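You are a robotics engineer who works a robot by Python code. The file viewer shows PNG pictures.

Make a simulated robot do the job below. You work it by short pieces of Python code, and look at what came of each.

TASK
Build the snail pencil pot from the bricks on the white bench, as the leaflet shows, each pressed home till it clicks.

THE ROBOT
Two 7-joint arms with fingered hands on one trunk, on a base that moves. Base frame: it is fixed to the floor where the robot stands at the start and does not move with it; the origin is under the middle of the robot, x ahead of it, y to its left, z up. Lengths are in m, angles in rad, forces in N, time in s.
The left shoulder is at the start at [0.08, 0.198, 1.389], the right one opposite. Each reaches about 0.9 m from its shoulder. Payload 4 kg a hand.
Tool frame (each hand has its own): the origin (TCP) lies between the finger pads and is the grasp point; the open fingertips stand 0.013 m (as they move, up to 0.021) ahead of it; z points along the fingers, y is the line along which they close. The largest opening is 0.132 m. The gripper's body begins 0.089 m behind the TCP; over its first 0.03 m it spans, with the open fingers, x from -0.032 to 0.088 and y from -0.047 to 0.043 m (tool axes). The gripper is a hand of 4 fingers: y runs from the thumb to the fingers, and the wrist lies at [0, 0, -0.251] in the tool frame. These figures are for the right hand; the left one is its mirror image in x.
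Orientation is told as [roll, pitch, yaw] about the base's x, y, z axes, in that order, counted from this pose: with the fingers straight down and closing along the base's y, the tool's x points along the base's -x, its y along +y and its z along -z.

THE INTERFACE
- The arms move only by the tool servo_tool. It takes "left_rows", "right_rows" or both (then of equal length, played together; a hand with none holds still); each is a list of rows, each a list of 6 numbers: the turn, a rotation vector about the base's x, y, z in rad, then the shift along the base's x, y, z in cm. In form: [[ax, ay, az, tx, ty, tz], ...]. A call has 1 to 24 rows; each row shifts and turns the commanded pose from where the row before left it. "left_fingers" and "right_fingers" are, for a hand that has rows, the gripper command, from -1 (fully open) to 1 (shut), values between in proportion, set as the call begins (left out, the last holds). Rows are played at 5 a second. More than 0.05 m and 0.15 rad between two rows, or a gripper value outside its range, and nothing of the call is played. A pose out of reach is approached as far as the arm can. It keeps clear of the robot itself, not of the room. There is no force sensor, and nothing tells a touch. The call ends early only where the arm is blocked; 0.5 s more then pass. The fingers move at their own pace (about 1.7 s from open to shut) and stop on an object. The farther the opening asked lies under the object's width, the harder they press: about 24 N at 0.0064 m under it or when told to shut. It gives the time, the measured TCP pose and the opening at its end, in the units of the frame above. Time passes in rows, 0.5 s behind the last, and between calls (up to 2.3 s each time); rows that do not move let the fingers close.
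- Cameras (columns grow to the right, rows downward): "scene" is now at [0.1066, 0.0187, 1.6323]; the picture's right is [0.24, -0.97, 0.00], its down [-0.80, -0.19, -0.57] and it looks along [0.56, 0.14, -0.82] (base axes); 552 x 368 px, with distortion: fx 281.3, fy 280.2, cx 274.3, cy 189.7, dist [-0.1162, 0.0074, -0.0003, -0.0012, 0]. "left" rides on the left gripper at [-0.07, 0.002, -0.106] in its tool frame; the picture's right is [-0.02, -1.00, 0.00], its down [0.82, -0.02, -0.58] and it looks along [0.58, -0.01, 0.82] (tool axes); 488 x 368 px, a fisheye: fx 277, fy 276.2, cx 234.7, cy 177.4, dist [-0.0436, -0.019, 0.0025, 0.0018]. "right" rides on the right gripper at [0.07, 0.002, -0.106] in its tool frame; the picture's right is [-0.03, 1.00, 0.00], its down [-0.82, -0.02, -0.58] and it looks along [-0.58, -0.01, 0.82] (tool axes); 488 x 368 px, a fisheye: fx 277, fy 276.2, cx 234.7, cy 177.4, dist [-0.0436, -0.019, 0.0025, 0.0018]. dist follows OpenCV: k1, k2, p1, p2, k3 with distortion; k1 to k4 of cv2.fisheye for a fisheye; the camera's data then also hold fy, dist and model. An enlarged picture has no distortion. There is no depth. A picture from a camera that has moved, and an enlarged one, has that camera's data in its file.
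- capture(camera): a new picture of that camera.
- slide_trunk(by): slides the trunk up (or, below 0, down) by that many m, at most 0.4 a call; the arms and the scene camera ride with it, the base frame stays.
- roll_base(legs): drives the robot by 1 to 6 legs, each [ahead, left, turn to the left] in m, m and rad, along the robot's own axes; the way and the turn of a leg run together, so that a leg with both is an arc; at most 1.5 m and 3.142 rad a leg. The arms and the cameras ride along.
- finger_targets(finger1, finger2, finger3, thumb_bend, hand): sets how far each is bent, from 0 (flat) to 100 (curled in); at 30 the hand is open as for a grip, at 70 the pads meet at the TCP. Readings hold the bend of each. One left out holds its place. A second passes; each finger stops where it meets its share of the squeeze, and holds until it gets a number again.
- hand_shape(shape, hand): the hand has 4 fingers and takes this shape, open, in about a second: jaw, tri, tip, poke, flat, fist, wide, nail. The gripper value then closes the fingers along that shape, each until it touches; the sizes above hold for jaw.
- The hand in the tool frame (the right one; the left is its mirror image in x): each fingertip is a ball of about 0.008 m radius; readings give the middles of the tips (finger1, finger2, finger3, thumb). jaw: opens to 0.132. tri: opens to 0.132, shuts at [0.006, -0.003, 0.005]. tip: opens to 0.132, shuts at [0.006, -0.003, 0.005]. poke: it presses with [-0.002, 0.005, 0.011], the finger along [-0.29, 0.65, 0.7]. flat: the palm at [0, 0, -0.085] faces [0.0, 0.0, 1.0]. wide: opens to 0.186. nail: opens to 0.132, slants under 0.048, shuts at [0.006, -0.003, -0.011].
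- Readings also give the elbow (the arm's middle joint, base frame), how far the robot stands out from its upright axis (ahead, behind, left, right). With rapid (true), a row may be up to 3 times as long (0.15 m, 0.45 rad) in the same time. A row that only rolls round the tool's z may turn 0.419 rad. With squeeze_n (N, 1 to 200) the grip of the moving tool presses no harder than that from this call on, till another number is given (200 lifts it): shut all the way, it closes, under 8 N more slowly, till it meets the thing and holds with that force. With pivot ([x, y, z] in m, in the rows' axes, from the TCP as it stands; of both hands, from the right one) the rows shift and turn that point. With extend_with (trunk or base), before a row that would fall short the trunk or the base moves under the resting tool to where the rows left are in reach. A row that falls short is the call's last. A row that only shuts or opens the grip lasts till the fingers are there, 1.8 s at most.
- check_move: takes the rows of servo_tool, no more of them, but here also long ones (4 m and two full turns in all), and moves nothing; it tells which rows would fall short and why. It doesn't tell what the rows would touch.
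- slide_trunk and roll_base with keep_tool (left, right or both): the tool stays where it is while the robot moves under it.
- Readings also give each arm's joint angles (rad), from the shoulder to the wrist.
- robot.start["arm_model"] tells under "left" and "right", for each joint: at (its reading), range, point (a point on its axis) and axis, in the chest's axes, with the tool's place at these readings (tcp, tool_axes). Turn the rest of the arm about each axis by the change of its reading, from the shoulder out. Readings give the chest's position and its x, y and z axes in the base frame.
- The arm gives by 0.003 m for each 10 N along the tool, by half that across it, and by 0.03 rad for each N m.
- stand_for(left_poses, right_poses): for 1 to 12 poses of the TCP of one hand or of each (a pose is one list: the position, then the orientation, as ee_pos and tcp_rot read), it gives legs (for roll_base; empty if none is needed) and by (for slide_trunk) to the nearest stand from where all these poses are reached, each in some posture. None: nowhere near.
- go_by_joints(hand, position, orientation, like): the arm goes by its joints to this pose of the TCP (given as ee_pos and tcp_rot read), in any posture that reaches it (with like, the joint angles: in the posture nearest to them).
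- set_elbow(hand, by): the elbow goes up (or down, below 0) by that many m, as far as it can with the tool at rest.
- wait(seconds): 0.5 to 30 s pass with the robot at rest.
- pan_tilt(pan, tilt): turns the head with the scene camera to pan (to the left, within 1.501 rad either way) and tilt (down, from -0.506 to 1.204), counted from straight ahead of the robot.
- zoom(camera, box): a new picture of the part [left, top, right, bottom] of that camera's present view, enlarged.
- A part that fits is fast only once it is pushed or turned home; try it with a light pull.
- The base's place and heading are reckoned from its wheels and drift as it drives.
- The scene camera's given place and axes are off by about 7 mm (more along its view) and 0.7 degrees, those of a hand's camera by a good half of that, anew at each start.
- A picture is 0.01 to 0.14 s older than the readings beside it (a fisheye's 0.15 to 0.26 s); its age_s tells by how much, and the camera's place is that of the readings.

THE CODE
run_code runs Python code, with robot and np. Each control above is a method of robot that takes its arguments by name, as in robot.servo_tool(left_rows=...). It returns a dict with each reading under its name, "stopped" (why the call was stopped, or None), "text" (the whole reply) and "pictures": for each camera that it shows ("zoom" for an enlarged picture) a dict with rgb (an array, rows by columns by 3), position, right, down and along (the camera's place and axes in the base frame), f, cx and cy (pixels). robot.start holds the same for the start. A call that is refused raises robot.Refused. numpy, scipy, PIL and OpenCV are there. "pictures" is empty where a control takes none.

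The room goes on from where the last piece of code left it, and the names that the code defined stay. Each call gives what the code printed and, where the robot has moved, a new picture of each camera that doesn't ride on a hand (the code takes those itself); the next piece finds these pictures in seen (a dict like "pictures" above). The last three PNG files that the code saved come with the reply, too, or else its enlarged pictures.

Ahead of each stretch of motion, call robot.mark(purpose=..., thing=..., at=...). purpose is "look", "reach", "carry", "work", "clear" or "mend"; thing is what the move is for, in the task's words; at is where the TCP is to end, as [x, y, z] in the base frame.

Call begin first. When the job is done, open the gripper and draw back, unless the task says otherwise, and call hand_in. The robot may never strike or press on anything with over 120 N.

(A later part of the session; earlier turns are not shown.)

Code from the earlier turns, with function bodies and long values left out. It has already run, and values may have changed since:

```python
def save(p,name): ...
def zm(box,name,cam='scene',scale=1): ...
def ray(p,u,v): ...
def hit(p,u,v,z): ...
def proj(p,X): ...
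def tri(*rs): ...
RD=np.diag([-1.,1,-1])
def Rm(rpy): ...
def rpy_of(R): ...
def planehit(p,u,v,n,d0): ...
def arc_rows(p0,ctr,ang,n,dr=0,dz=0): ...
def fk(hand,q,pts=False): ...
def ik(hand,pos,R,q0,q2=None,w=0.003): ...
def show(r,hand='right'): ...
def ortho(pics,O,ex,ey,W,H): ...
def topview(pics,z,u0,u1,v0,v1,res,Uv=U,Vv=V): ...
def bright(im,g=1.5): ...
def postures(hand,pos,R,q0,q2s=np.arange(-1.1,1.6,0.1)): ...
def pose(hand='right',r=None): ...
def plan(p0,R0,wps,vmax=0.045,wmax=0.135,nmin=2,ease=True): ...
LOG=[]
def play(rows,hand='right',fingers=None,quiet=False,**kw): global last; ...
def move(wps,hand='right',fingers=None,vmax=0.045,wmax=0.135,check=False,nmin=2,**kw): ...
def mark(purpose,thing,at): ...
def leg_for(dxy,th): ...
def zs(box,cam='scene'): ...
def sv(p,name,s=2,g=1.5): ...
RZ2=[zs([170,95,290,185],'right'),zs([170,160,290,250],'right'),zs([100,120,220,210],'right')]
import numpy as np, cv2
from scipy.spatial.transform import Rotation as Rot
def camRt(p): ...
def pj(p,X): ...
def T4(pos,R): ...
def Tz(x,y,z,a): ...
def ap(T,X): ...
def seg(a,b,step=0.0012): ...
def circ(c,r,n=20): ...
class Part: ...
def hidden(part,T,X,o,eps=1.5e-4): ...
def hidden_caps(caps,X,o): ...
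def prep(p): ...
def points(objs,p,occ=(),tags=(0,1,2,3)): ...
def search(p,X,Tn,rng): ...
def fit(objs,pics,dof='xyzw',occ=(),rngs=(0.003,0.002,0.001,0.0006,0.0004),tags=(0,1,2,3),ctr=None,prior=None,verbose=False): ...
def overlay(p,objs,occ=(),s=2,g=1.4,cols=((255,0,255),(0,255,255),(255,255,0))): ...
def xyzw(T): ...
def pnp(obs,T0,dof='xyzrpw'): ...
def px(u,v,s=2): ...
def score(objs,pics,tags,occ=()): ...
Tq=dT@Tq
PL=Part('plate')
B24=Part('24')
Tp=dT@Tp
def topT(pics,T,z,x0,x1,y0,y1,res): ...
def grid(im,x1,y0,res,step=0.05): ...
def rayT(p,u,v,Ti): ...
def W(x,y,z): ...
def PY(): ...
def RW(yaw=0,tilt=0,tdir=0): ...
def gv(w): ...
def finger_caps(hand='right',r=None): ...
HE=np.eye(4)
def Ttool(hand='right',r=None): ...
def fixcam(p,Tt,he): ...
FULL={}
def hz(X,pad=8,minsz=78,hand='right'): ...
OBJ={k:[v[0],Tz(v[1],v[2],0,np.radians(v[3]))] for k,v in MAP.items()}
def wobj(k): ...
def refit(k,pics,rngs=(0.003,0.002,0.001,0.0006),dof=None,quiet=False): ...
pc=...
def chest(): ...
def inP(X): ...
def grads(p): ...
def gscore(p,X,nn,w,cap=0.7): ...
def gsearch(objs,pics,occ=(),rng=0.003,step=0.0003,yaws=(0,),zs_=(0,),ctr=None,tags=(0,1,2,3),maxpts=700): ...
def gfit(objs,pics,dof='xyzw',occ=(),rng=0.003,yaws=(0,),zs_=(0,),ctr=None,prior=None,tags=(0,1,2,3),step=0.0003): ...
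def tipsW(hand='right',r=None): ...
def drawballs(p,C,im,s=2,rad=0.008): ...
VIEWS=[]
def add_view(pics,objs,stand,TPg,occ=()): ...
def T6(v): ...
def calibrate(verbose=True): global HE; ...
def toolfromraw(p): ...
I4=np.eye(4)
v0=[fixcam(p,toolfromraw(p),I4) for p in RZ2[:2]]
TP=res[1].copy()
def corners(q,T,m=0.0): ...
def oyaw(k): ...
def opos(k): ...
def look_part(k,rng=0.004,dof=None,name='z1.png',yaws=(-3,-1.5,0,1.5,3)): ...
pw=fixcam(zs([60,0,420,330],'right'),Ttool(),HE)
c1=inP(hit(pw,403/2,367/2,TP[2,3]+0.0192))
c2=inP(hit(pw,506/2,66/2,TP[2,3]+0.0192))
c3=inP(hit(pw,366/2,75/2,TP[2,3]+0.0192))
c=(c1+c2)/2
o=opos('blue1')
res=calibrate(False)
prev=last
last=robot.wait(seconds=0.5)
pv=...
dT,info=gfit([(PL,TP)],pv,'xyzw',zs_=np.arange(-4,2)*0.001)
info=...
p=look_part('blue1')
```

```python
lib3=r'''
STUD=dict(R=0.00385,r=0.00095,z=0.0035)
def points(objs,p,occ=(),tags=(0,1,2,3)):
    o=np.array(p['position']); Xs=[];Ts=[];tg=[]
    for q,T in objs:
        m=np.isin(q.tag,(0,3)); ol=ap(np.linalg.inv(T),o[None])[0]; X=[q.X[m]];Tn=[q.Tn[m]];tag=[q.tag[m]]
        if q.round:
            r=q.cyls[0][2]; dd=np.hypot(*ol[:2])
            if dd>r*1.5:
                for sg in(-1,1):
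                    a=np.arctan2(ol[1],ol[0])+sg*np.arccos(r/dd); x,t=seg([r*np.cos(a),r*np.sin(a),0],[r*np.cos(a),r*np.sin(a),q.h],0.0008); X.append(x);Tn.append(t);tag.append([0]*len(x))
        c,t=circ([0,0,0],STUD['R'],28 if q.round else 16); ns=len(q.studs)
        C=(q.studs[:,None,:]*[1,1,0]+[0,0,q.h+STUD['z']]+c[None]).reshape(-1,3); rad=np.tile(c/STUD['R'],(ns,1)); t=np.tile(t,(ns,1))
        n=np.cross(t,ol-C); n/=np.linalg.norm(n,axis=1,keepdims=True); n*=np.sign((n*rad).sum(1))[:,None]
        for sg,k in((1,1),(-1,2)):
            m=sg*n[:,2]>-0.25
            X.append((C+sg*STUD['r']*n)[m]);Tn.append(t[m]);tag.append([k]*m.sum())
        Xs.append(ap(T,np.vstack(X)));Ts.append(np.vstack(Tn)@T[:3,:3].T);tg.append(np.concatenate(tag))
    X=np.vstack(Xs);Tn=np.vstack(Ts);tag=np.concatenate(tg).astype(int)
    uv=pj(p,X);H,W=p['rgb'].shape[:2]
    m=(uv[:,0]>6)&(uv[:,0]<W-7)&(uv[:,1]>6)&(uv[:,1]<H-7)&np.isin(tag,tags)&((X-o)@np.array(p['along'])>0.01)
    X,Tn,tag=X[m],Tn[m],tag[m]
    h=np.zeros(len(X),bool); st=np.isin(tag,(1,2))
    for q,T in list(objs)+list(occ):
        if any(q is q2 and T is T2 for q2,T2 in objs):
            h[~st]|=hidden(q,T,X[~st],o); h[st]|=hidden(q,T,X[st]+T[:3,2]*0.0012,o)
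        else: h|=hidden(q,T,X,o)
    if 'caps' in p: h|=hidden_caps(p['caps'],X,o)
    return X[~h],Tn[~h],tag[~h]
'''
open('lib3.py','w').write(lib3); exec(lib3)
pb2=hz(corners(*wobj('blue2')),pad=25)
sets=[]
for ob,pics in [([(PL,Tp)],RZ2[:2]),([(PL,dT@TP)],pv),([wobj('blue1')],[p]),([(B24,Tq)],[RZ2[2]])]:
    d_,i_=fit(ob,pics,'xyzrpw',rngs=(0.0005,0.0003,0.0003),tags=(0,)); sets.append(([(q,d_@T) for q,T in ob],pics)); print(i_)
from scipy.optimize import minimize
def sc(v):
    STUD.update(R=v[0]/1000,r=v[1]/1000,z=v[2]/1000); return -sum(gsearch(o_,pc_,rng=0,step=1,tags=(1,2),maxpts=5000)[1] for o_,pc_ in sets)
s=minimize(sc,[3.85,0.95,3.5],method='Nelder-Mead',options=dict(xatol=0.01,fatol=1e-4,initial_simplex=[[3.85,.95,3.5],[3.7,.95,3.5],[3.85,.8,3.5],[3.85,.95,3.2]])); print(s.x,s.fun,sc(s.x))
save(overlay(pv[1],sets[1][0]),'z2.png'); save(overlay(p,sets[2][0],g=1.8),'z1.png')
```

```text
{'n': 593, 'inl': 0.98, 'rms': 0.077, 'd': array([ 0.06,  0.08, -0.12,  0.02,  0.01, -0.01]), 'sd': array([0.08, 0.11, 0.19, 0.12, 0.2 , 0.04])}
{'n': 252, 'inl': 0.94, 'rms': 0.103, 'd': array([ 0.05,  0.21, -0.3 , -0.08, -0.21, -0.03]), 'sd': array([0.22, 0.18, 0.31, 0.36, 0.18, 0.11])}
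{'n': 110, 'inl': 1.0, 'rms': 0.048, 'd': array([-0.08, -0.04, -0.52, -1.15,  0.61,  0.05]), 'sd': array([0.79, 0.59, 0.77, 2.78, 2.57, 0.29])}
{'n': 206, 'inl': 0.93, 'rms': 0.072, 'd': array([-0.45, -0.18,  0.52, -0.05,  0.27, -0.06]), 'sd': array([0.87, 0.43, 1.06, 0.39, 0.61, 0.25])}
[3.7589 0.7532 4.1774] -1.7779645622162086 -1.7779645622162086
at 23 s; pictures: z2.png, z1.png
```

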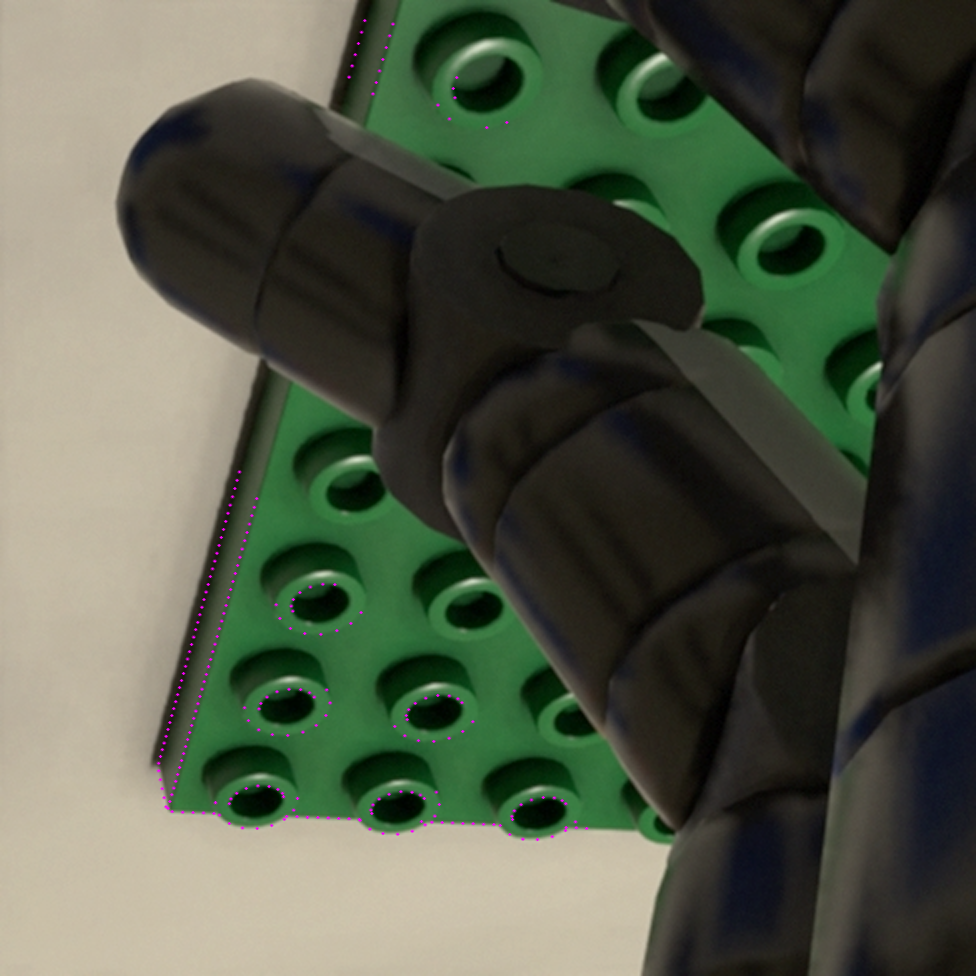

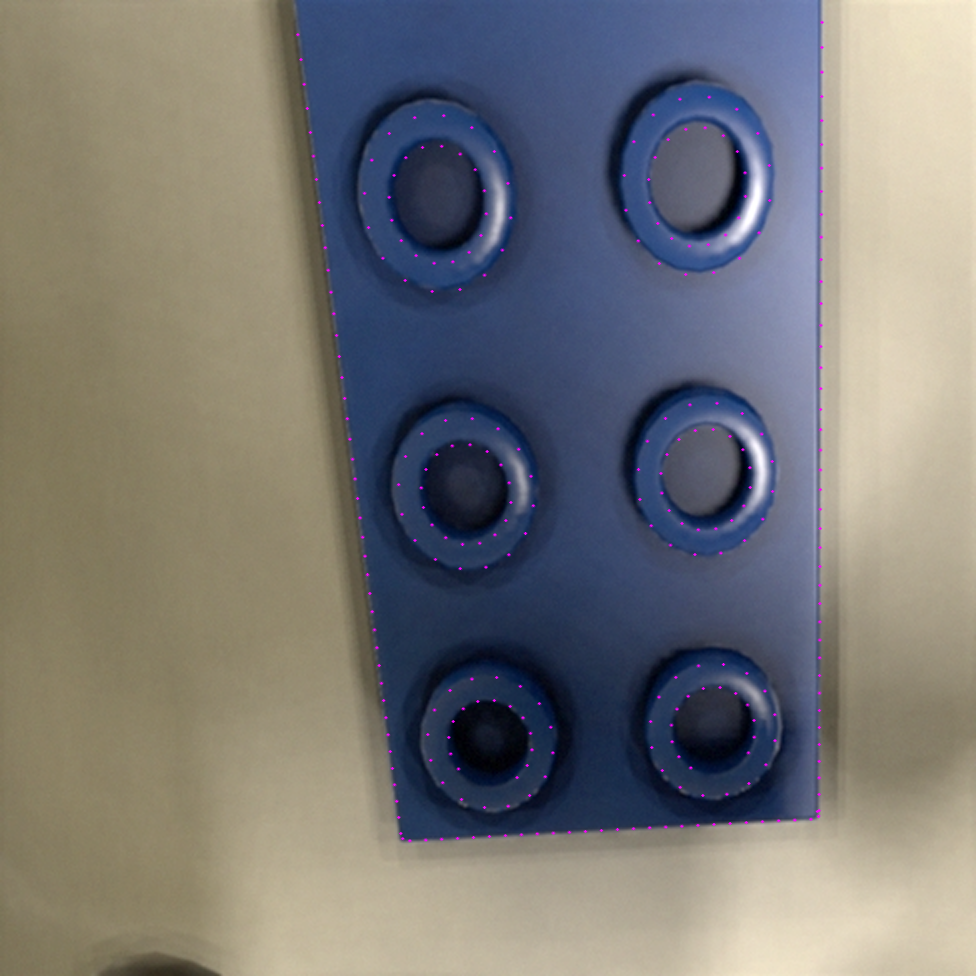

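```python
STUD.update(R=0.00385,r=0.00092,z=0.0035)
VIEWS.clear()
print(add_view(v0,[(PL,I4)],0,Tp)); print(add_view([fixcam(x,x['Tt'],HE) for x in pc],[(PL,I4)],1,TP)); print(add_view(pv,[(PL,I4)],1,dT@TP))
res=calibrate(); TP=res[1].copy(); print(xyzw(TP))
p=look_part('blue1',rng=0.003)
ZR=[[0]*6]
o=opos('blue1'); g=W(o[0],o[1],0.0195)
rows=move([(W(o[0]+0.002,o[1],0.044),RW(oyaw('blue1'))),(g,RW(oyaw('blue1')))],vmax=0.03,check=True)
print(np.cumsum(np.array(rows)[:,3:],0))
mark('reach','blue brick',g); play(rows)
play(ZR,fingers=1); print(last['right_fingertips'],inP(pose()[0]))
pq=hz(corners(*wobj('blue1')),pad=30); save(overlay(pq,[wobj('blue1')],g=1.8),'z1.png')
```

```text
{'n': 2640, 'inl': 0.68, 'rms': 0.139, 'd': array([-0.7 , -1.4 , -0.14, -0.12,  0.07, -0.04]), 'sd': array([0.07, 0.11, 0.17, 0.11, 0.14, 0.04]), 's': 0.512}
{'n': 2270, 'inl': 0.91, 'rms': 0.122, 'd': array([-0.09, -0.11,  0.34, -0.12, -0.17,  0.  ]), 'sd': array([0.03, 0.06, 0.17, 0.17, 0.15, 0.04]), 's': 0.546}
{'n': 902, 'inl': 0.7, 'rms': 0.131, 'd': array([ 0.04,  0.21, -0.31, -0.04, -0.19, -0.04]), 'sd': array([0.12, 0.13, 0.18, 0.18, 0.12, 0.07]), 's': 0.478}
HE mm/deg [-2.24 -3.47 -0.87] [ 0.12 -0.2  -0.29] sd [0.59 0.45 0.96 0.09 0.08 0.2 ]
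view noise [[ 0.   0.  -0.3  0.7 -0.5  0. ]
 [-0.6 -0.3  0.1 -0.1 -0.5  0.8]
 [ 0.6  0.3  0.1 -0.5  0.8 -1.7]]
[0.6793 0.0181 0.7986 1.1121]
blue1 {'n': 298, 'inl': 0.93, 'rms': 0.133, 'd': array([-0.87, -0.55,  0.  ,  0.  ,  0.  ,  0.04]), 'sd': array([0.08, 0.09, 0.25]), 's': 0.504} [-0.093  -0.1149  0.      6.3593]
  free {'n': 298, 'inl': 0.92, 'rms': 0.126, 'd': array([-0.26,  0.19, -0.39,  0.21,  0.96,  0.14]), 'sd': array([0.49, 0.39, 0.69, 1.13, 1.47, 0.24])}
3 every row is in reach
right fingertips at the last pose, as now bent (base frame): [[0.704, -0.122, 0.812], [0.717, -0.088, 0.812], [0.777, -0.11, 0.812], [0.765, -0.144, 0.812]]
[[-0.8187 -2.9135 -0.1651]
 [-1.5667 -5.3851 -1.5337]
 [-1.6142 -5.4796 -3.5033]]
t 24.1 pos [0.7403, -0.1164, 0.8181] rot [0.007, 0.004, 1.227] open 0.0483 q [1.421, -0.843, 0.942, 1.447, 2.541, 1.885, 0.127] elbow [0.465, -0.2309, 1.1131] chest [0.3551, -0.3275, 1.3878] stopped None
t 25.4 pos [0.7402, -0.1167, 0.8178] rot [0.006, 0.005, 1.229] open 0.0279 q [1.421, -0.845, 0.941, 1.449, 2.543, 1.883, 0.129] elbow [0.4599, -0.2355, 1.1118] chest [0.3546, -0.3273, 1.3885] stopped None
[[0.0174, 0.0199, 0.0048], [-0.0178, 0.0213, 0.0048], [-0.0179, -0.0204, 0.0048], [0.0182, -0.0211, 0.0051]] [-0.0939 -0.1143  0.0192]
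at 25 s; pictures: scene, z1.png
```

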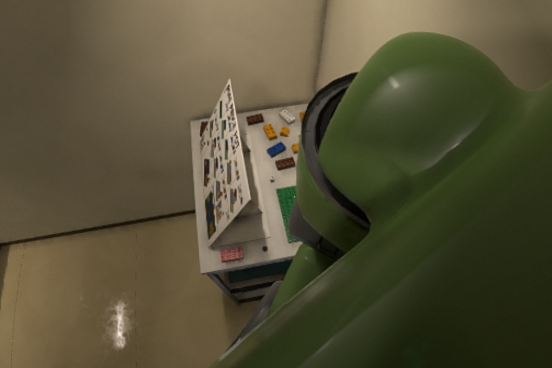

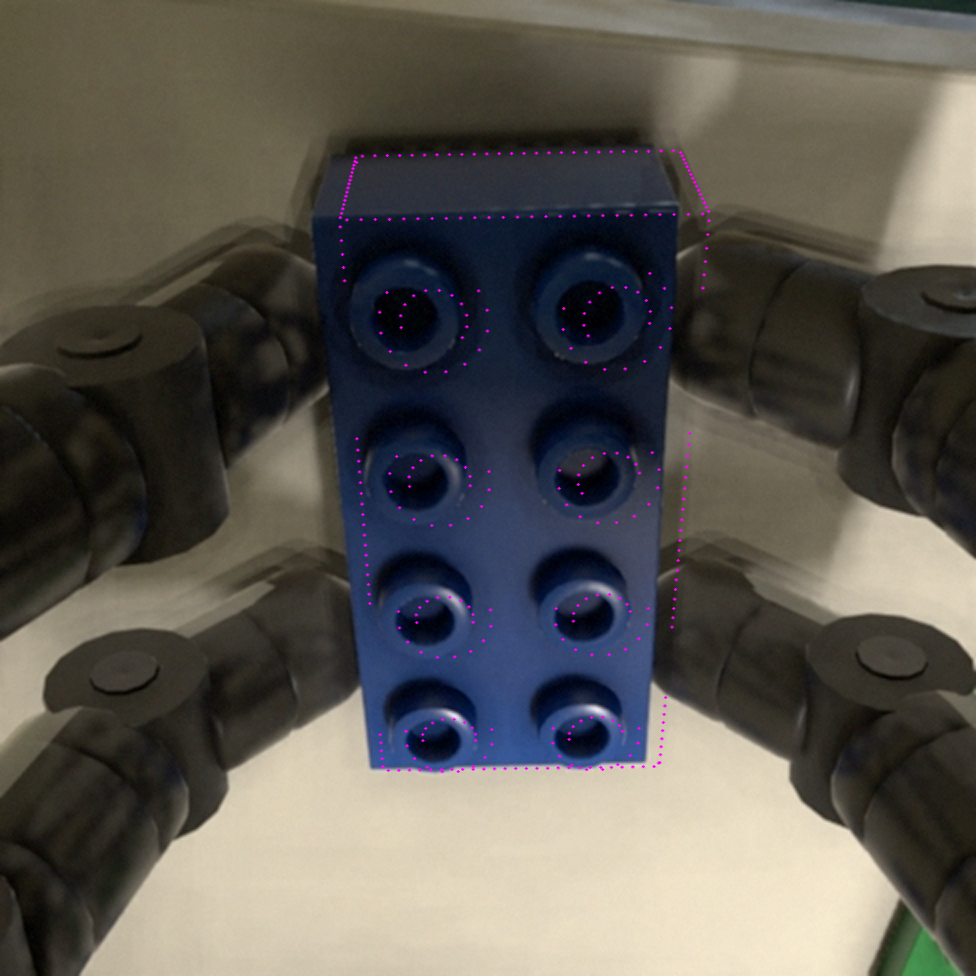

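```python
HELD={}
def held_fit(k,rng=0.003,name=None,prior=None,yaws=(-2,-1,0,1,2),zs_=(-0.0015,0,0.0015)):
    q=OBJ[k][0]; T=Ttool()@HELD[k]; p=hz(corners(q,T),pad=10)
    dT,info=gfit([(q,T)],[p],'xyzrp' if q.round else 'xyzrpw',rng=rng,yaws=(0,) if q.round else np.radians(yaws),zs_=zs_,prior=prior)
    T=dT@T; d2,i2=fit([(q,T)],[p],'xyzrp' if q.round else 'xyzrpw',rngs=(0.0006,0.0004,0.0003),prior=prior); T=d2@T
    HELD[k]=np.linalg.inv(Ttool())@T
    print('held',k,'s',info['s'],'inl',i2['inl'],'rms',i2['rms'],'sd',i2['sd'],'moved',info['d']+i2['d'],'| in tool mm',(HELD[k][:3,3]*1000).round(2),'tilt',np.degrees(np.arccos(np.clip(T[2,2],-1,1))).round(2))
    if name: save(overlay(p,[(q,T)],g=1.8),name)
    return p,T
def grabbed(k): HELD.clear(); HELD[k]=np.linalg.inv(Ttool())@wobj(k)[1]
L1=0.0064;LH=0.0192
SLOT=dict(A=(-0.048,0.016,0,90),B=(0,0.032,0,0),C=(-0.032,-0.032,0,0),D=(0.016,-0.016,0,90),neck=(0.064,0,0,0),tail=(-0.08,0,0,0),
 E=(-0.032,0.032,1,0),F=(0.016,0.016,1,90),G=(0,-0.032,1,0),H=(-0.048,-0.016,1,90),A2=(-0.048,0.016,2,90),B2=(0,0.032,2,0),C2=(-0.032,-0.032,2,0),D2=(0.016,-0.016,2,90),
 throat=(0.08,0,1,0),head=(0.08,0,2,90),s1=(0.088,0.024,3,0),s2=(0.088,-0.024,3,0),e1=(0.088,0.024,4,0),e2=(0.088,-0.024,4,0))
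def slotT(s,turn=0,up=0): x,y,l,a_=SLOT[s]; return Tz(x,y,L1+l*LH+up,np.radians(a_+turn))
MODEL=[(PL,np.eye(4))]
def tool_for(k,Tb_): T=Tb_@np.linalg.inv(HELD[k]); return T[:3,3],T[:3,:3]
grabbed('blue1'); p,T=held_fit('blue1',name='z1.png')
print(Rot.from_matrix(HELD['blue1'][:3,:3]@RD).as_euler('xyz',degrees=True))
p0,R0_=pose(); hp,hR=tool_for('blue1',TP@slotT('B',up=0.009))
rows=move([(p0+[0,0,0.018],R0_),((p0+hp)/2*[1,1,0]+[0,0,hp[2]+0.018],hR),(hp+[0,0,0.008],hR),(hp,hR)],check=True)
mark('carry','blue brick',hp); play(rows+ZR*2)
```

```text
held blue1 s 0.506 inl 0.96 rms 0.123 sd [0.21 0.23 0.33 0.4  0.64 0.2 ] moved [ 1.74 -1.05 -0.02  0.22  0.    0.9 ] | in tool mm [-0.48 -2.84 19.23] tilt 0.22
[ 0.2678 -0.4893 -0.5652]
7 every row is in reach
right fingertips at the last pose, as now bent (base frame): [[0.623, 0.027, 0.828], [0.638, 0.06, 0.827], [0.675, 0.04, 0.827], [0.659, 0.008, 0.828]]
STOPPED stopped in row 7 (right hand): the arm was blocked; the commanded pose is now the measured one
t 27.9 pos [0.6632, 0.008, 0.8489] rot [-0.01, 0.007, 1.099] open 0.028 q [0.794, -0.74, 0.881, 1.536, 2.431, 2.073, 0.782] elbow [0.5009, -0.25, 1.1024] chest [0.3543, -0.3277, 1.3885] stopped stopped in row 7 (right hand): the arm was blocked; the commanded pose is now the measured one
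at 28 s; pictures: scene, z1.png
```

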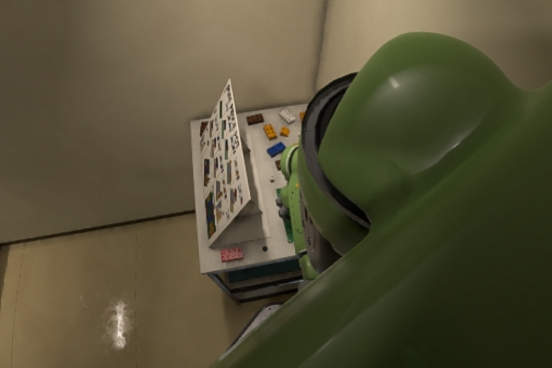

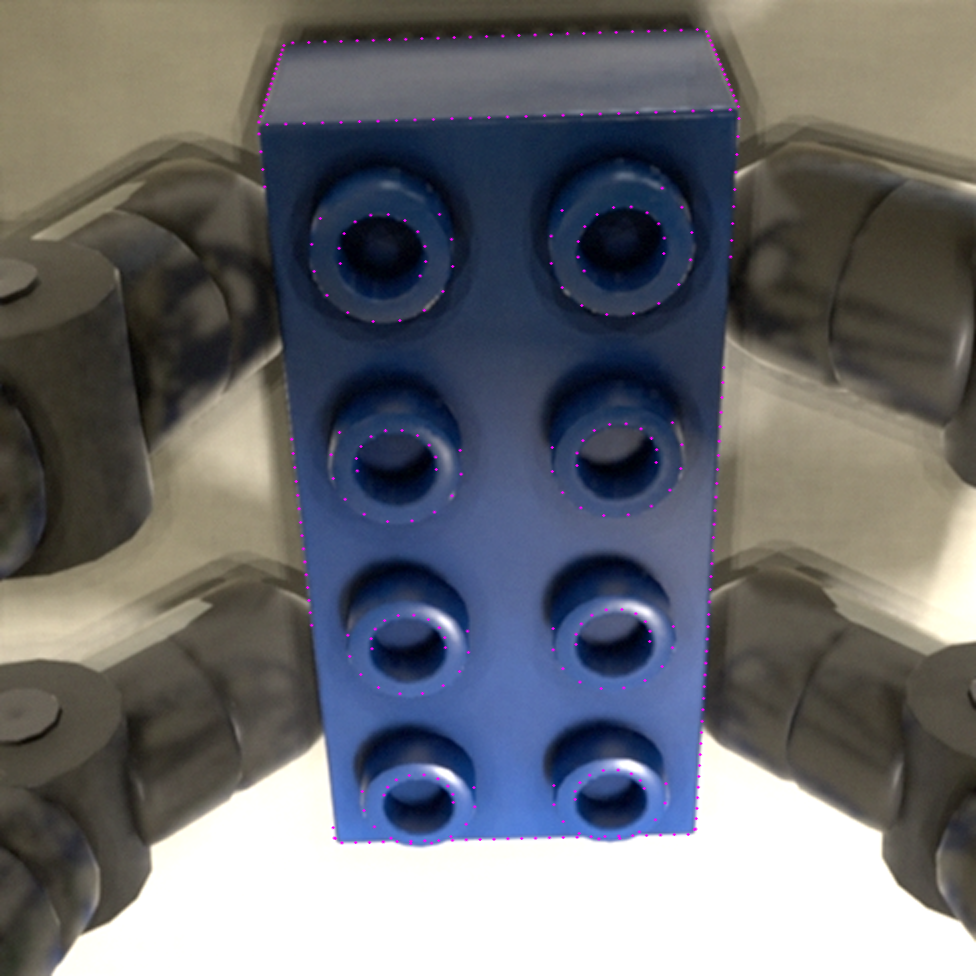

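```python
print(last['text']); print(inP(pose()[0]),inP(hp)); print(np.array(LOG[-1][1]))
F=robot.capture(camera='right')['pictures']['right']; sv(F,'r.png',2.5,1.5)
sv(zs([200,130,330,290]),'z1.png',2)
```

```text
time: 27.9
left_ee_pos: [-0.237, -0.1431, 0.9616]
left_tcp_rot: [-0.001, -0.002, 2.681]
left_opening: 0.1321
left_shape: jaw
left_bend: [30.0, 30.0, 30.0, 30.0]
left_fingertips: [[-0.0182, 0.0738, 0.005], [0.0173, 0.0751, 0.0046], [0.0181, -0.0734, 0.005], [-0.0177, -0.074, 0.005]]
left_joint angles: [0.953, -0.304, 1.274, 0.883, 0.878, -2.353, 2.367]
left_elbow: [0.0472, -0.2595, 1.1649]
right_ee_pos: [0.6632, 0.008, 0.8489]
right_tcp_rot: [-0.01, 0.007, 1.099]
right_opening: 0.028
right_shape: jaw
right_bend: [63.0, 63.0, 63.0, 61.0]
right_fingertips: [[0.0174, 0.0199, 0.0048], [-0.0178, 0.0213, 0.0048], [-0.0176, -0.0198, 0.0053], [0.0182, -0.0195, 0.0045]]
right_joint angles: [0.794, -0.74, 0.881, 1.536, 2.431, 2.073, 0.782]
right_elbow: [0.5009, -0.25, 1.1024]
right joints allow a turn about the tool's z of: [2.269, 0.0]
trunk travel left (down, up): [-0.798, 0.042]
robot x, y, heading: [0.3589, -0.329, 1.804]
stands out: [0.401, 0.275, 0.615, 0.442]
chest position: [0.3543, -0.3277, 1.3885]
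chest axes: [[-0.2348, 0.972, -0.0005], [-0.972, -0.2348, -0.0008], [-0.0009, 0.0003, 1.0]]
head pan, tilt: [-0.899, 1.049]
stopped in row 7 (right hand): the arm was blocked; the commanded pose is now the measured one
[-0.0162  0.01    0.0503] [-0.0003  0.0348  0.0346]
[[-0.      0.     -0.0008 -0.0003  0.0005  1.8186]
 [-0.0014  0.     -0.0447 -0.9715  1.5796  0.8937]
 [-0.0016  0.0001 -0.0526 -2.4091  3.917   0.5512]
 [-0.0009  0.     -0.0287 -2.2385  3.6396  0.0504]
 [ 0.      0.      0.     -2.4633  4.0052 -0.2989]
 [ 0.      0.      0.     -1.0832  1.7612 -0.5054]
 [ 0.      0.      0.     -0.0528  0.0858 -0.9685]
 [ 0.      0.      0.      0.      0.      0.    ]
 [ 0.      0.      0.      0.      0.      0.    ]]
at 28 s; pictures: r.png, z1.png
```

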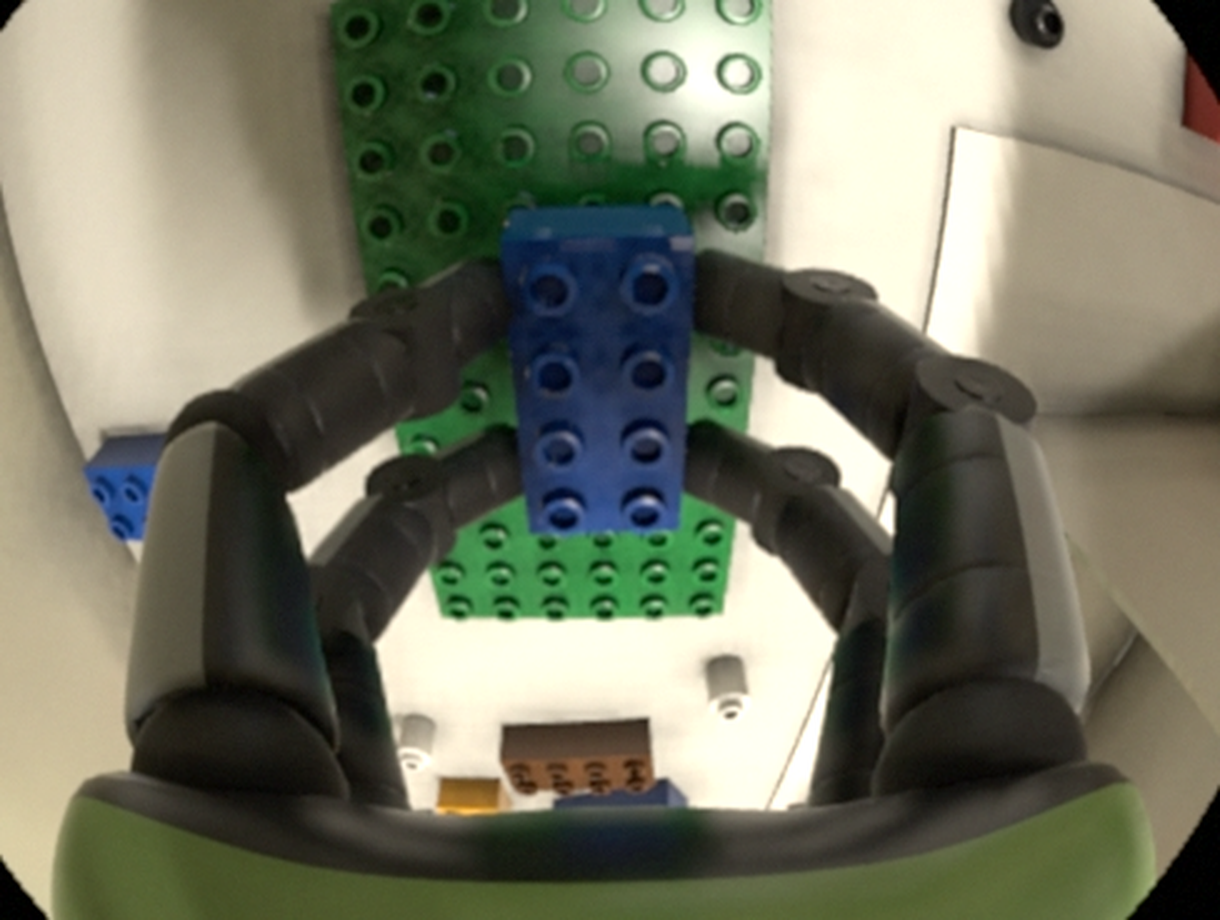

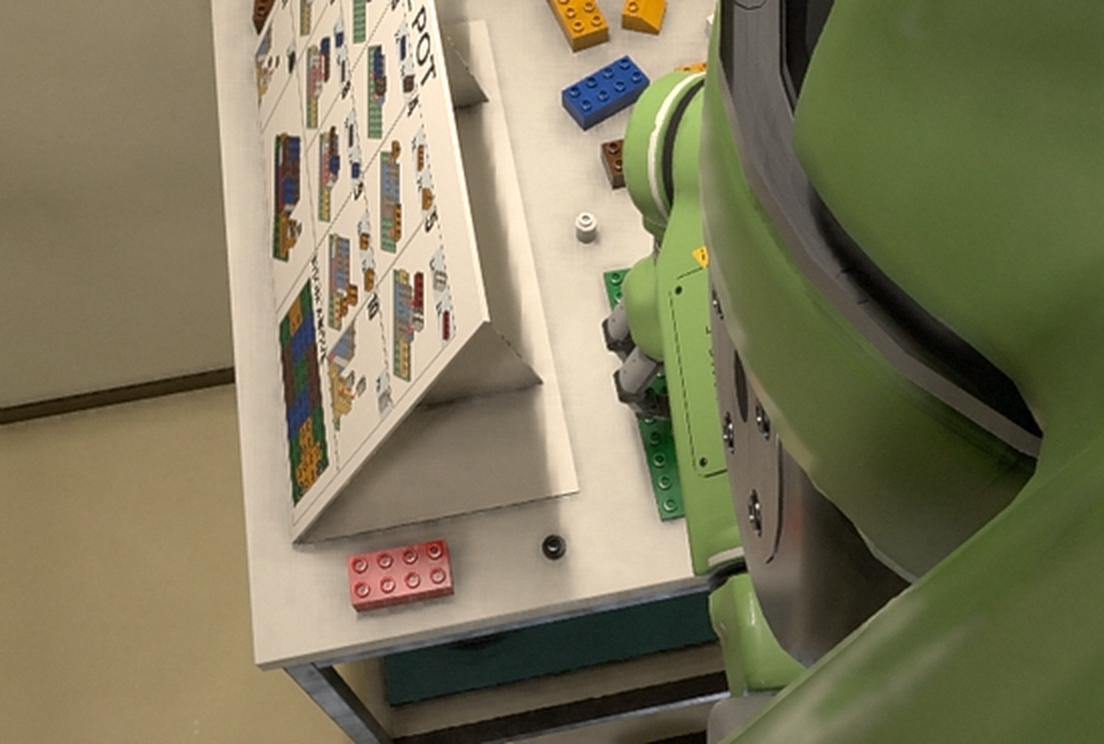

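```python
mark('mend','blue brick',pose()[0])
last=robot.set_elbow(hand='right',by=-0.045); show(last); print([l for l in last['text'].split('\n') if 'allow' in l or 'stop' in l or 'elbow' in l])
rows=move([(hp+[0,0,0.008],hR),(hp,hR)],vmax=0.025,check=True)
```

```text
t 28.9 pos [0.6631, 0.0087, 0.8482] rot [-0.007, 0.004, 1.102] open 0.028 q [0.796, -0.74, 0.881, 1.536, 2.433, 2.073, 0.78] elbow [0.5009, -0.2504, 1.1013] chest [0.3546, -0.3271, 1.3885] stopped None
['left_elbow: [0.0472, -0.2595, 1.1649]', 'right_elbow: [0.5009, -0.2504, 1.1013]']
2 every row is in reach
right fingertips at the last pose, as now bent (base frame): [[0.622, 0.026, 0.828], [0.638, 0.058, 0.828], [0.674, 0.04, 0.828], [0.658, 0.008, 0.829]]
at 29 s; pictures: scene
```

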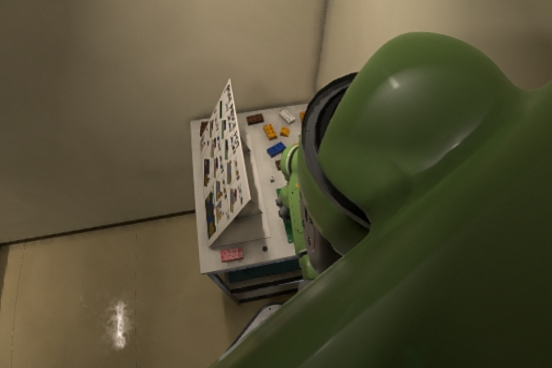

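```python
def ikW(pos,R,q2=None,q0=None,hand='right',dz=0):
    ch,Rc=chest(); q0=np.array(last[hand+'_joint angles']) if q0 is None else q0
    return ik(hand,Rc.T@(pos-ch-[0,0,dz]),Rc.T@R,q0,q2)
def backs(q,hand='right'):
    P=fk(hand,q,True)[2]; j1=q[0]; sg=-1 if hand=='right' else 1; d=np.array([np.cos(j1),sg*np.sin(j1)]); s=np.array([0.078,sg*0.198])
    r3=(P[2,:2]-s)@d; r4=(P[3,:2]-s)@d
    return r3,r4,0.078+(min(r3,r4)-0.06)*np.cos(j1)-0.065*abs(np.sin(j1))
qn=np.array(last['right_joint angles']); print(backs(qn))
ch,Rc=chest()
tgt=hp+[0,0,0.015]
for q2 in (-0.5,-0.4,-0.3,-0.2):
    q,e1,e2=ikW(tgt,hR,q2)
    path=np.array([inP(ch+Rc@fk('right',qn+(q-qn)*s)[0]) for s in np.linspace(0,1,5)])
    print(q,round(e1,4),np.round(backs(q),3),[round(backs(qn+(q-qn)*s)[2],3) for s in (0,.25,.5,.75)],path[:,2])
```

```text
(np.float64(-0.1129062522133093), np.float64(-0.053517769993337655), np.float64(-0.0894067519988977))
[ 0.7068 -0.5043  0.5449  1.7264  2.3565  2.2211  0.7806] 0.0 [-0.081 -0.038 -0.071] [np.float64(-0.089), np.float64(-0.086), np.float64(-0.081), np.float64(-0.077)] [0.0502 0.0492 0.0487 0.0489 0.0496]
[ 0.7068 -0.4065  0.3649  1.8418  2.3208  2.2767  0.7451] 0.0 [-0.066 -0.037 -0.06 ] [np.float64(-0.089), np.float64(-0.083), np.float64(-0.077), np.float64(-0.069)] [0.0502 0.0481 0.0473 0.0478 0.0496]
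[ 0.7068 -0.3084  0.1819  1.9517  2.2921  2.3199  0.7165] 0.0 [-0.051 -0.036 -0.048] [np.float64(-0.089), np.float64(-0.081), np.float64(-0.071), np.float64(-0.06)] [0.0502 0.0465 0.0451 0.0461 0.0496]
[ 0.7068 -0.2103 -0.0049  2.0563  2.2728  2.3483  0.6972] 0.0 [-0.035 -0.035 -0.037] [np.float64(-0.089), np.float64(-0.079), np.float64(-0.066), np.float64(-0.052)] [0.0502 0.0443 0.0421 0.0438 0.0496]
at 29 s; pictures: none, as the robot has not moved
```

```python
q,e1,e2=ikW(tgt,hR,-0.3)
mark('carry','blue brick',tgt)
try:
    last=robot.go_by_joints(hand='right',position=list(map(float,tgt)),orientation=list(map(float,rpy_of(hR))),like=list(map(float,q))); show(last); print(backs(np.array(last['right_joint angles'])))
except robot.Refused as e: print('refused',e)
```

```text
t 30.0 pos [0.6623, 0.0106, 0.846] rot [-0.008, 0.004, 1.097] open 0.028 q [0.787, -0.731, 0.873, 1.531, 2.436, 2.065, 0.798] elbow [0.5003, -0.2472, 1.0992] chest [0.3545, -0.3272, 1.3884] stopped stopped (right hand): the arm was blocked; the commanded pose is now the measured one
(np.float64(-0.11178118972564521), np.float64(-0.052230054390400814), np.float64(-0.0893084223626969))
at 30 s; pictures: scene
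```

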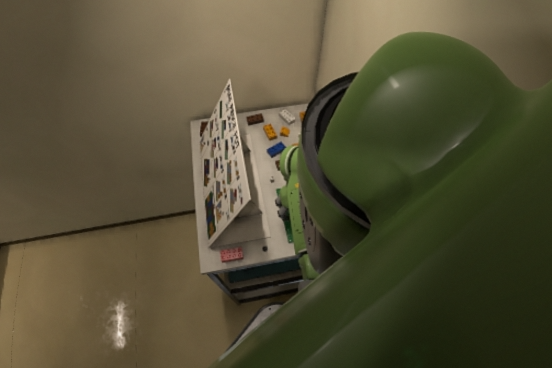

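```python
print(last['text'])
F=robot.capture(camera='left')['pictures']['left']; sv(F,'l.png',2.5,2.0)
S=robot.capture(camera='scene')['pictures']['scene']; sv(zs([220,200,400,368]),'z1.png',2,2.2)
ch,Rc=chest(); P=fk('right',np.array(last['right_joint angles']),True)[2]
for x in P: print(x,inP(ch+Rc@x),proj(F,ch+Rc@x)*2.5)
F2=robot.capture(camera='right')['pictures']['right']; sv(F2,'r.png',2,1.5)
```

```text
time: 30.0
left_ee_pos: [-0.2368, -0.1428, 0.9616]
left_tcp_rot: [-0.001, 0.0, 2.681]
left_opening: 0.1321
left_shape: jaw
left_bend: [30.0, 30.0, 30.0, 30.0]
left_fingertips: [[-0.0182, 0.0738, 0.005], [0.0173, 0.0751, 0.0046], [0.0181, -0.0734, 0.005], [-0.0177, -0.074, 0.005]]
left_joint angles: [0.953, -0.304, 1.274, 0.883, 0.878, -2.353, 2.368]
left_elbow: [0.0472, -0.2595, 1.1649]
right_ee_pos: [0.6623, 0.0106, 0.846]
right_tcp_rot: [-0.008, 0.004, 1.097]
right_opening: 0.028
right_shape: jaw
right_bend: [63.0, 63.0, 63.0, 61.0]
right_fingertips: [[0.0174, 0.0199, 0.0048], [-0.0178, 0.0213, 0.0048], [-0.0176, -0.0198, 0.0053], [0.0182, -0.0195, 0.0045]]
right_joint angles: [0.787, -0.731, 0.873, 1.531, 2.436, 2.065, 0.798]
right_elbow: [0.5003, -0.2472, 1.0992]
trunk travel left (down, up): [-0.798, 0.042]
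robot x, y, heading: [0.3589, -0.329, 1.804]
stands out: [0.401, 0.275, 0.615, 0.441]
chest position: [0.3545, -0.3272, 1.3884]
chest axes: [[-0.2348, 0.972, -0.0008], [-0.972, -0.2348, -0.0006], [-0.0008, 0.0007, 1.0]]
head pan, tilt: [-0.899, 1.049]
stopped (right hand): the arm was blocked; the commanded pose is now the measured one
[ 0.0782 -0.198   0.1002] [-0.2664  0.0366  0.6901] [[ 841.7361 1290.3434]]
[ 0.0784 -0.198   0.0002] [-0.2663  0.0366  0.5901] [[ 842.2787 1236.6934]]
[-0.0006 -0.1185 -0.1249] [-0.3779  0.0469  0.465 ] [[ 742.2117 1189.1187]]
[ 0.0415 -0.1606 -0.286 ] [-0.3187  0.0414  0.3039] [[ 792.0973 1074.1147]]
[ 0.1127 -0.232  -0.3119] [-0.2183  0.0322  0.278 ] [[ 872.5776 1037.1534]]
[ 0.2585 -0.3782 -0.2905] [-0.0127  0.0134  0.2993] [[1010.2408 1001.8242]]
[ 0.2579 -0.3785 -0.3605] [-0.0129  0.0128  0.2293] [[1003.1488  960.926 ]]
at 30 s; pictures: l.png, z1.png, r.png
```

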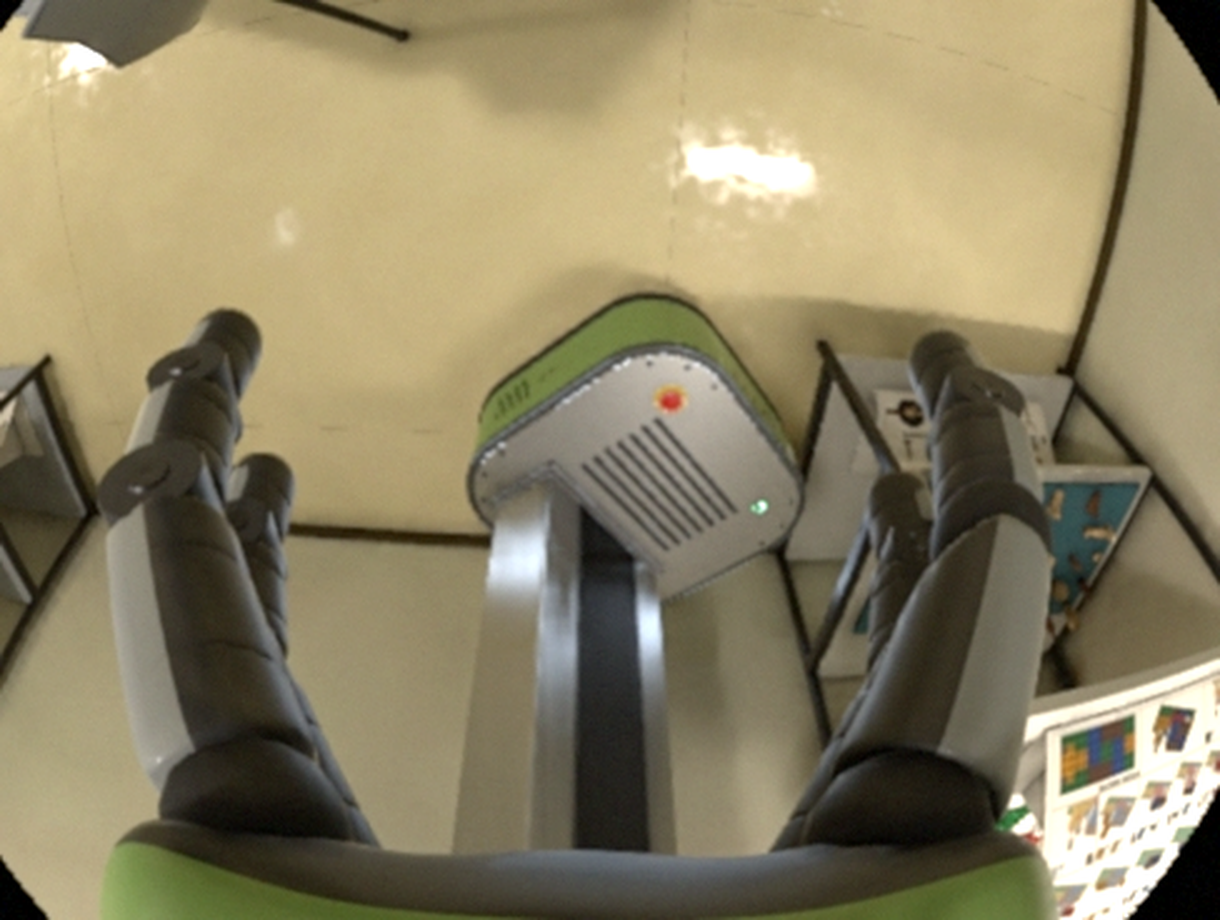

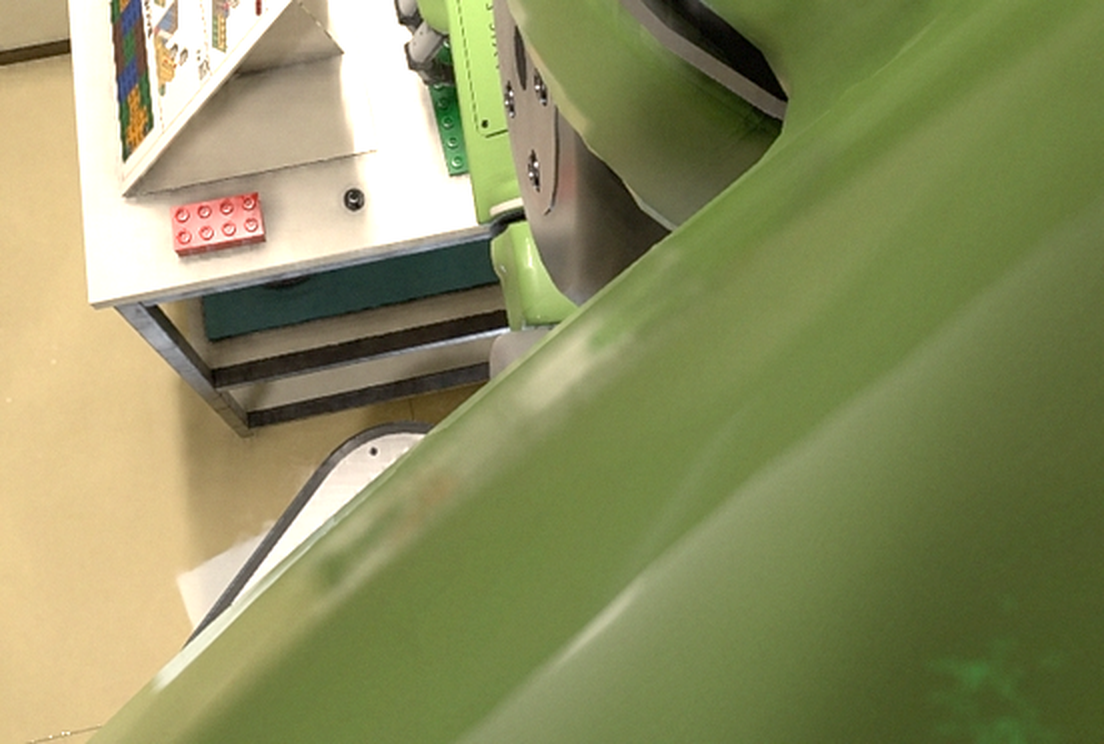

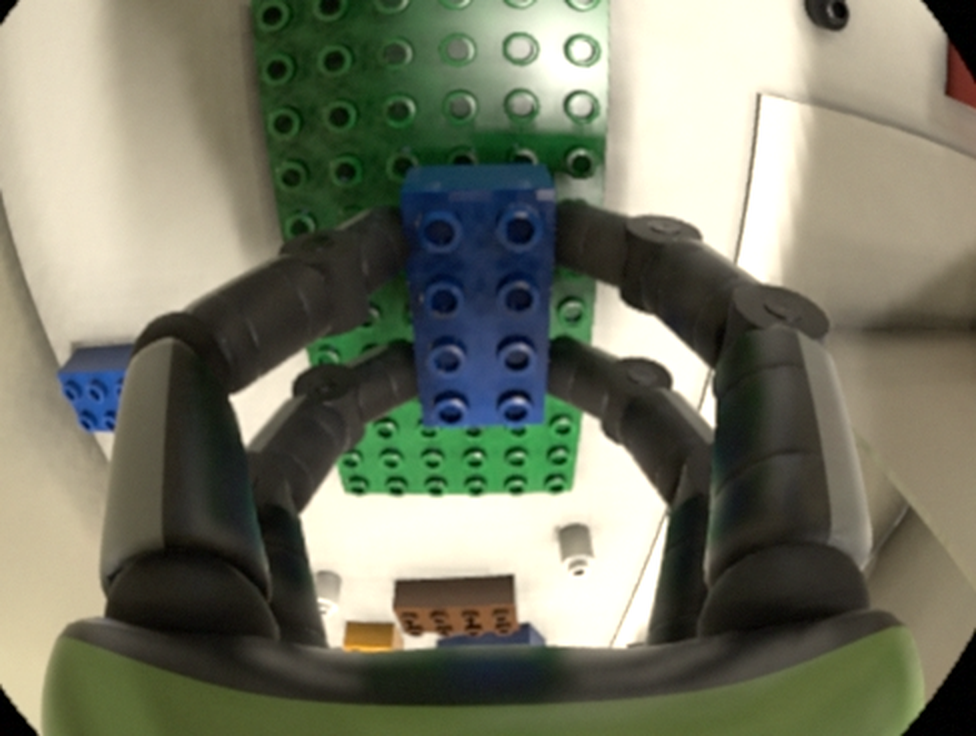

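```python
p0,R0_=pose(); t_=W(0.03,0.008,0.05)
mark('mend','blue brick',t_)
move([(t_,hR)],vmax=0.018); print(backs(np.array(last['right_joint angles']))); print([l for l in last['text'].split('\n') if 'allow' in l])
```

```text
t 31.2 pos [0.6858, 0.0493, 0.8471] rot [0.008, 0.015, 1.099] open 0.028 q [0.798, -0.571, 0.876, 1.386, 2.426, 2.114, 0.759] elbow [0.5268, -0.2118, 1.0978] chest [0.3554, -0.3266, 1.3889] stopped None
(np.float64(-0.09041808829931358), np.float64(-0.00551820495579513), np.float64(-0.07355036909094256))
["right joints allow a turn about the tool's z of: [2.269, -1.92]"]
at 31 s; pictures: scene
```

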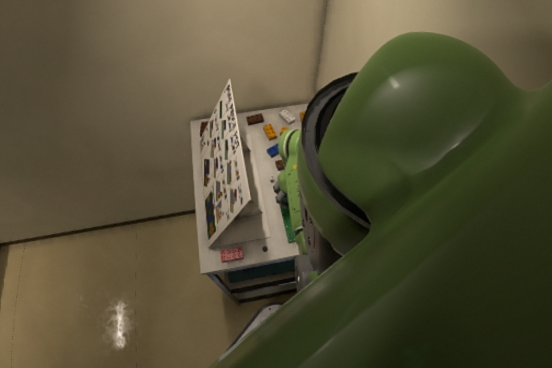

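```python
print(rpy_of(hR))
last=robot.set_elbow(hand='right',by=-0.04); show(last); print(backs(np.array(last['right_joint angles']))); print([l for l in last['text'].split('\n') if 'allow' in l or 'stop' in l or 'short' in l])
```

```text
[0.0046 0.0086 1.1023]
t 32.2 pos [0.6856, 0.049, 0.8472] rot [0.008, 0.014, 1.099] open 0.028 q [0.798, -0.572, 0.876, 1.389, 2.426, 2.112, 0.761] elbow [0.5258, -0.2103, 1.0959] chest [0.3553, -0.3268, 1.3889] stopped None
(np.float64(-0.09055943334850226), np.float64(-0.0058088739318168155), np.float64(-0.073649047727422))
[]
at 32 s; pictures: scene
```

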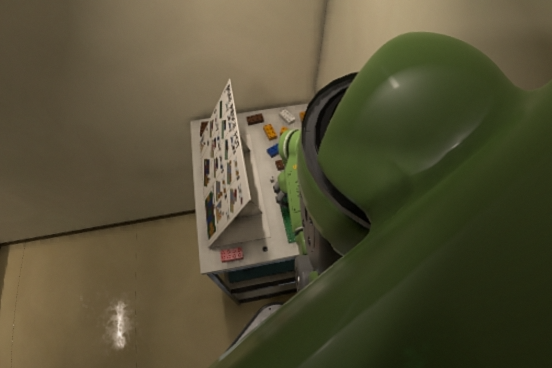

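```python
tgt=hp+[0,0,0.012]
q,e1,e2=ikW(tgt,hR,-0.25); qn=np.array(last['right_joint angles']); ch,Rc=chest()
print(q,np.array([inP(ch+Rc@fk('right',qn+(q-qn)*s)[0]) for s in np.linspace(0,1,5)]))
mark('carry','blue brick',tgt)
try:
    last=robot.go_by_joints(hand='right',position=list(map(float,tgt)),orientation=list(map(float,rpy_of(hR))),like=list(map(float,q))); show(last); print(backs(np.array(last['right_joint angles'])))
except robot.Refused as e: print('refused',e)
```

```text
[ 0.7051 -0.2592  0.0829  1.9998  2.2944  2.3166  0.7205] [[ 0.0306  0.0078  0.05  ]
 [ 0.0237  0.0146  0.0443]
 [ 0.0161  0.0213  0.0417]
 [ 0.0081  0.0281  0.0425]
 [-0.0003  0.0347  0.0466]]
t 34.2 pos [0.6483, 0.0335, 0.8452] rot [0.004, 0.014, 1.107] open 0.028 q [0.709, -0.674, 0.859, 1.494, 2.435, 2.091, 0.85] elbow [0.5141, -0.2381, 1.0999] chest [0.3552, -0.3269, 1.3889] stopped None
(np.float64(-0.10444118290365481), np.float64(-0.038008012359171936), np.float64(-0.08913293032053607))
at 34 s; pictures: scene
```

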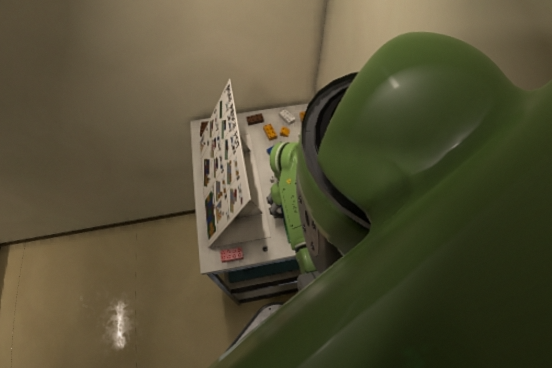

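```python
def model_w(): return [(q,TP@T) for q,T in MODEL]
def model_pics():
    key=('right',last['time'])
    if key not in FULL: FULL[key]=robot.capture(camera='right')['pictures']['right']
    out=[]
    X=np.vstack([ap(T,q.studs) for q,T in model_w()]+[corners(q,T) for q,T in model_w()]); uv=proj(FULL[key],X)
    m=(uv[:,0]>40)&(uv[:,0]<448)&(uv[:,1]>4)&(uv[:,1]<315); uv=uv[m]; lo=np.maximum(uv.min(0)-14,[30,0]); hi=np.minimum(uv.max(0)+14,[458,325])
    n=np.ceil((hi-lo)/190).astype(int); st=(hi-lo)/n
    for i in range(n[0]):
        for j in range(n[1]):
            a_=lo+st*[i,j]; b_=a_+st
            if ((uv>a_)&(uv<b_)).all(1).sum()<3: continue
            p=fixcam(zs([int(a_[0]),int(a_[1]),int(b_[0]),int(b_[1])],'right'),Ttool(),HE); p['caps']=finger_caps(); out.append(p)
    return out
def mosaic(ims,name,h=640):
    ims=[cv2.resize(i,(int(i.shape[1]*h/i.shape[0]),h),interpolation=cv2.INTER_AREA) for i in ims]
    rows_=[np.hstack(ims[k:k+2]) if len(ims[k:k+2])==2 else np.hstack([ims[k],np.zeros_like(ims[k])]) for k in range(0,len(ims),2)]
    w=max(r.shape[1] for r in rows_); save(np.vstack([np.pad(r,((0,0),(0,w-r.shape[1]),(0,0))) for r in rows_]),name)
def model_fit(occ=(),rng=0.003,name=None,yaws=(-.5,0,.5)):
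    """pose of the built model as this picture has it"""
    pics=model_pics(); c=pose()[0]*[1,1,0]+[0,0,TP[2,3]]
    dT,info=gfit(model_w(),pics,'xyzw',occ=occ,rng=rng,yaws=np.radians(yaws),zs_=(-.001,0,.001),ctr=c,step=0.0004)
    mw=[(q,dT@T) for q,T in model_w()]
    d2,i2=fit(mw,pics,'xyzrpw',occ,rngs=(0.0005,0.0003,0.0003),ctr=c,prior=(.003,.003,.003,.004,.004,.02)); Tm=d2@dT@TP
    print('model s',info['s'],'n',i2['n'],'inl',i2['inl'],'rms',i2['rms'],'sd',i2['sd'],'moved',info['d'],i2['d'])
    if name: mosaic([overlay(p,[(q,Tm@T) for q,T in MODEL],occ,g=1.6) for p in pics],name)
    return Tm,pics
def relerr(Tm,Tb_,s,turn=0):
    E=np.linalg.inv(slotT(s,turn))@np.linalg.inv(Tm)@Tb_; S_=slotT(s,turn)[:3,:3]
    return np.r_[S_@E[:3,3]*1000,np.degrees(S_@Rot.from_matrix(E[:3,:3]).as_rotvec())].round(2)
def measure(k,s,turn=0,img=True):
    p,Tb_=held_fit(k,rng=0.0015,name='z1.png' if img else None,yaws=(-1,0,1)); Tm,pics=model_fit([(OBJ[k][0],Tb_)],name='z2.png' if img else None)
    print('off slot (plate axes) mm,deg',relerr(Tm,Tb_,s,turn)); return Tm,Tb_,pics
p0,R0_=pose(); mark('carry','blue brick',hp)
play(plan(p0,R0_,[(hp,R0_)],vmax=0.008)+ZR*2); print(backs(np.array(last['right_joint angles'])))
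Tm,Tb_,pics=measure('blue1','B')
```

```text
t 35.0 pos [0.6488, 0.0327, 0.8339] rot [0.002, 0.005, 1.098] open 0.028 q [0.709, -0.661, 0.822, 1.491, 2.463, 2.039, 0.89] elbow [0.508, -0.2417, 1.0937] chest [0.3552, -0.3269, 1.3889] stopped None
(np.float64(-0.10272518004608293), np.float64(-0.040111545383027344), np.float64(-0.08783046127651101))
held blue1 s 0.547 inl 0.96 rms 0.116 sd [0.2  0.24 0.31 0.46 0.59 0.2 ] moved [-0.72  0.65  1.22  0.04  0.49 -0.17] | in tool mm [-0.73 -1.9  18.01] tilt 0.31
model s 0.514 n 1122 inl 0.88 rms 0.136 sd [0.07 0.05 0.17 0.09 0.14 0.05] moved [ 2.42 -0.66  1.35  0.    0.   -0.01] [-0.02 -0.    0.11 -0.05  0.04 -0.01]
off slot (plate axes) mm,deg [-0.26  2.42  9.46  0.3  -0.08 -0.4 ]
at 35 s; pictures: scene, z1.png, z2.png
```

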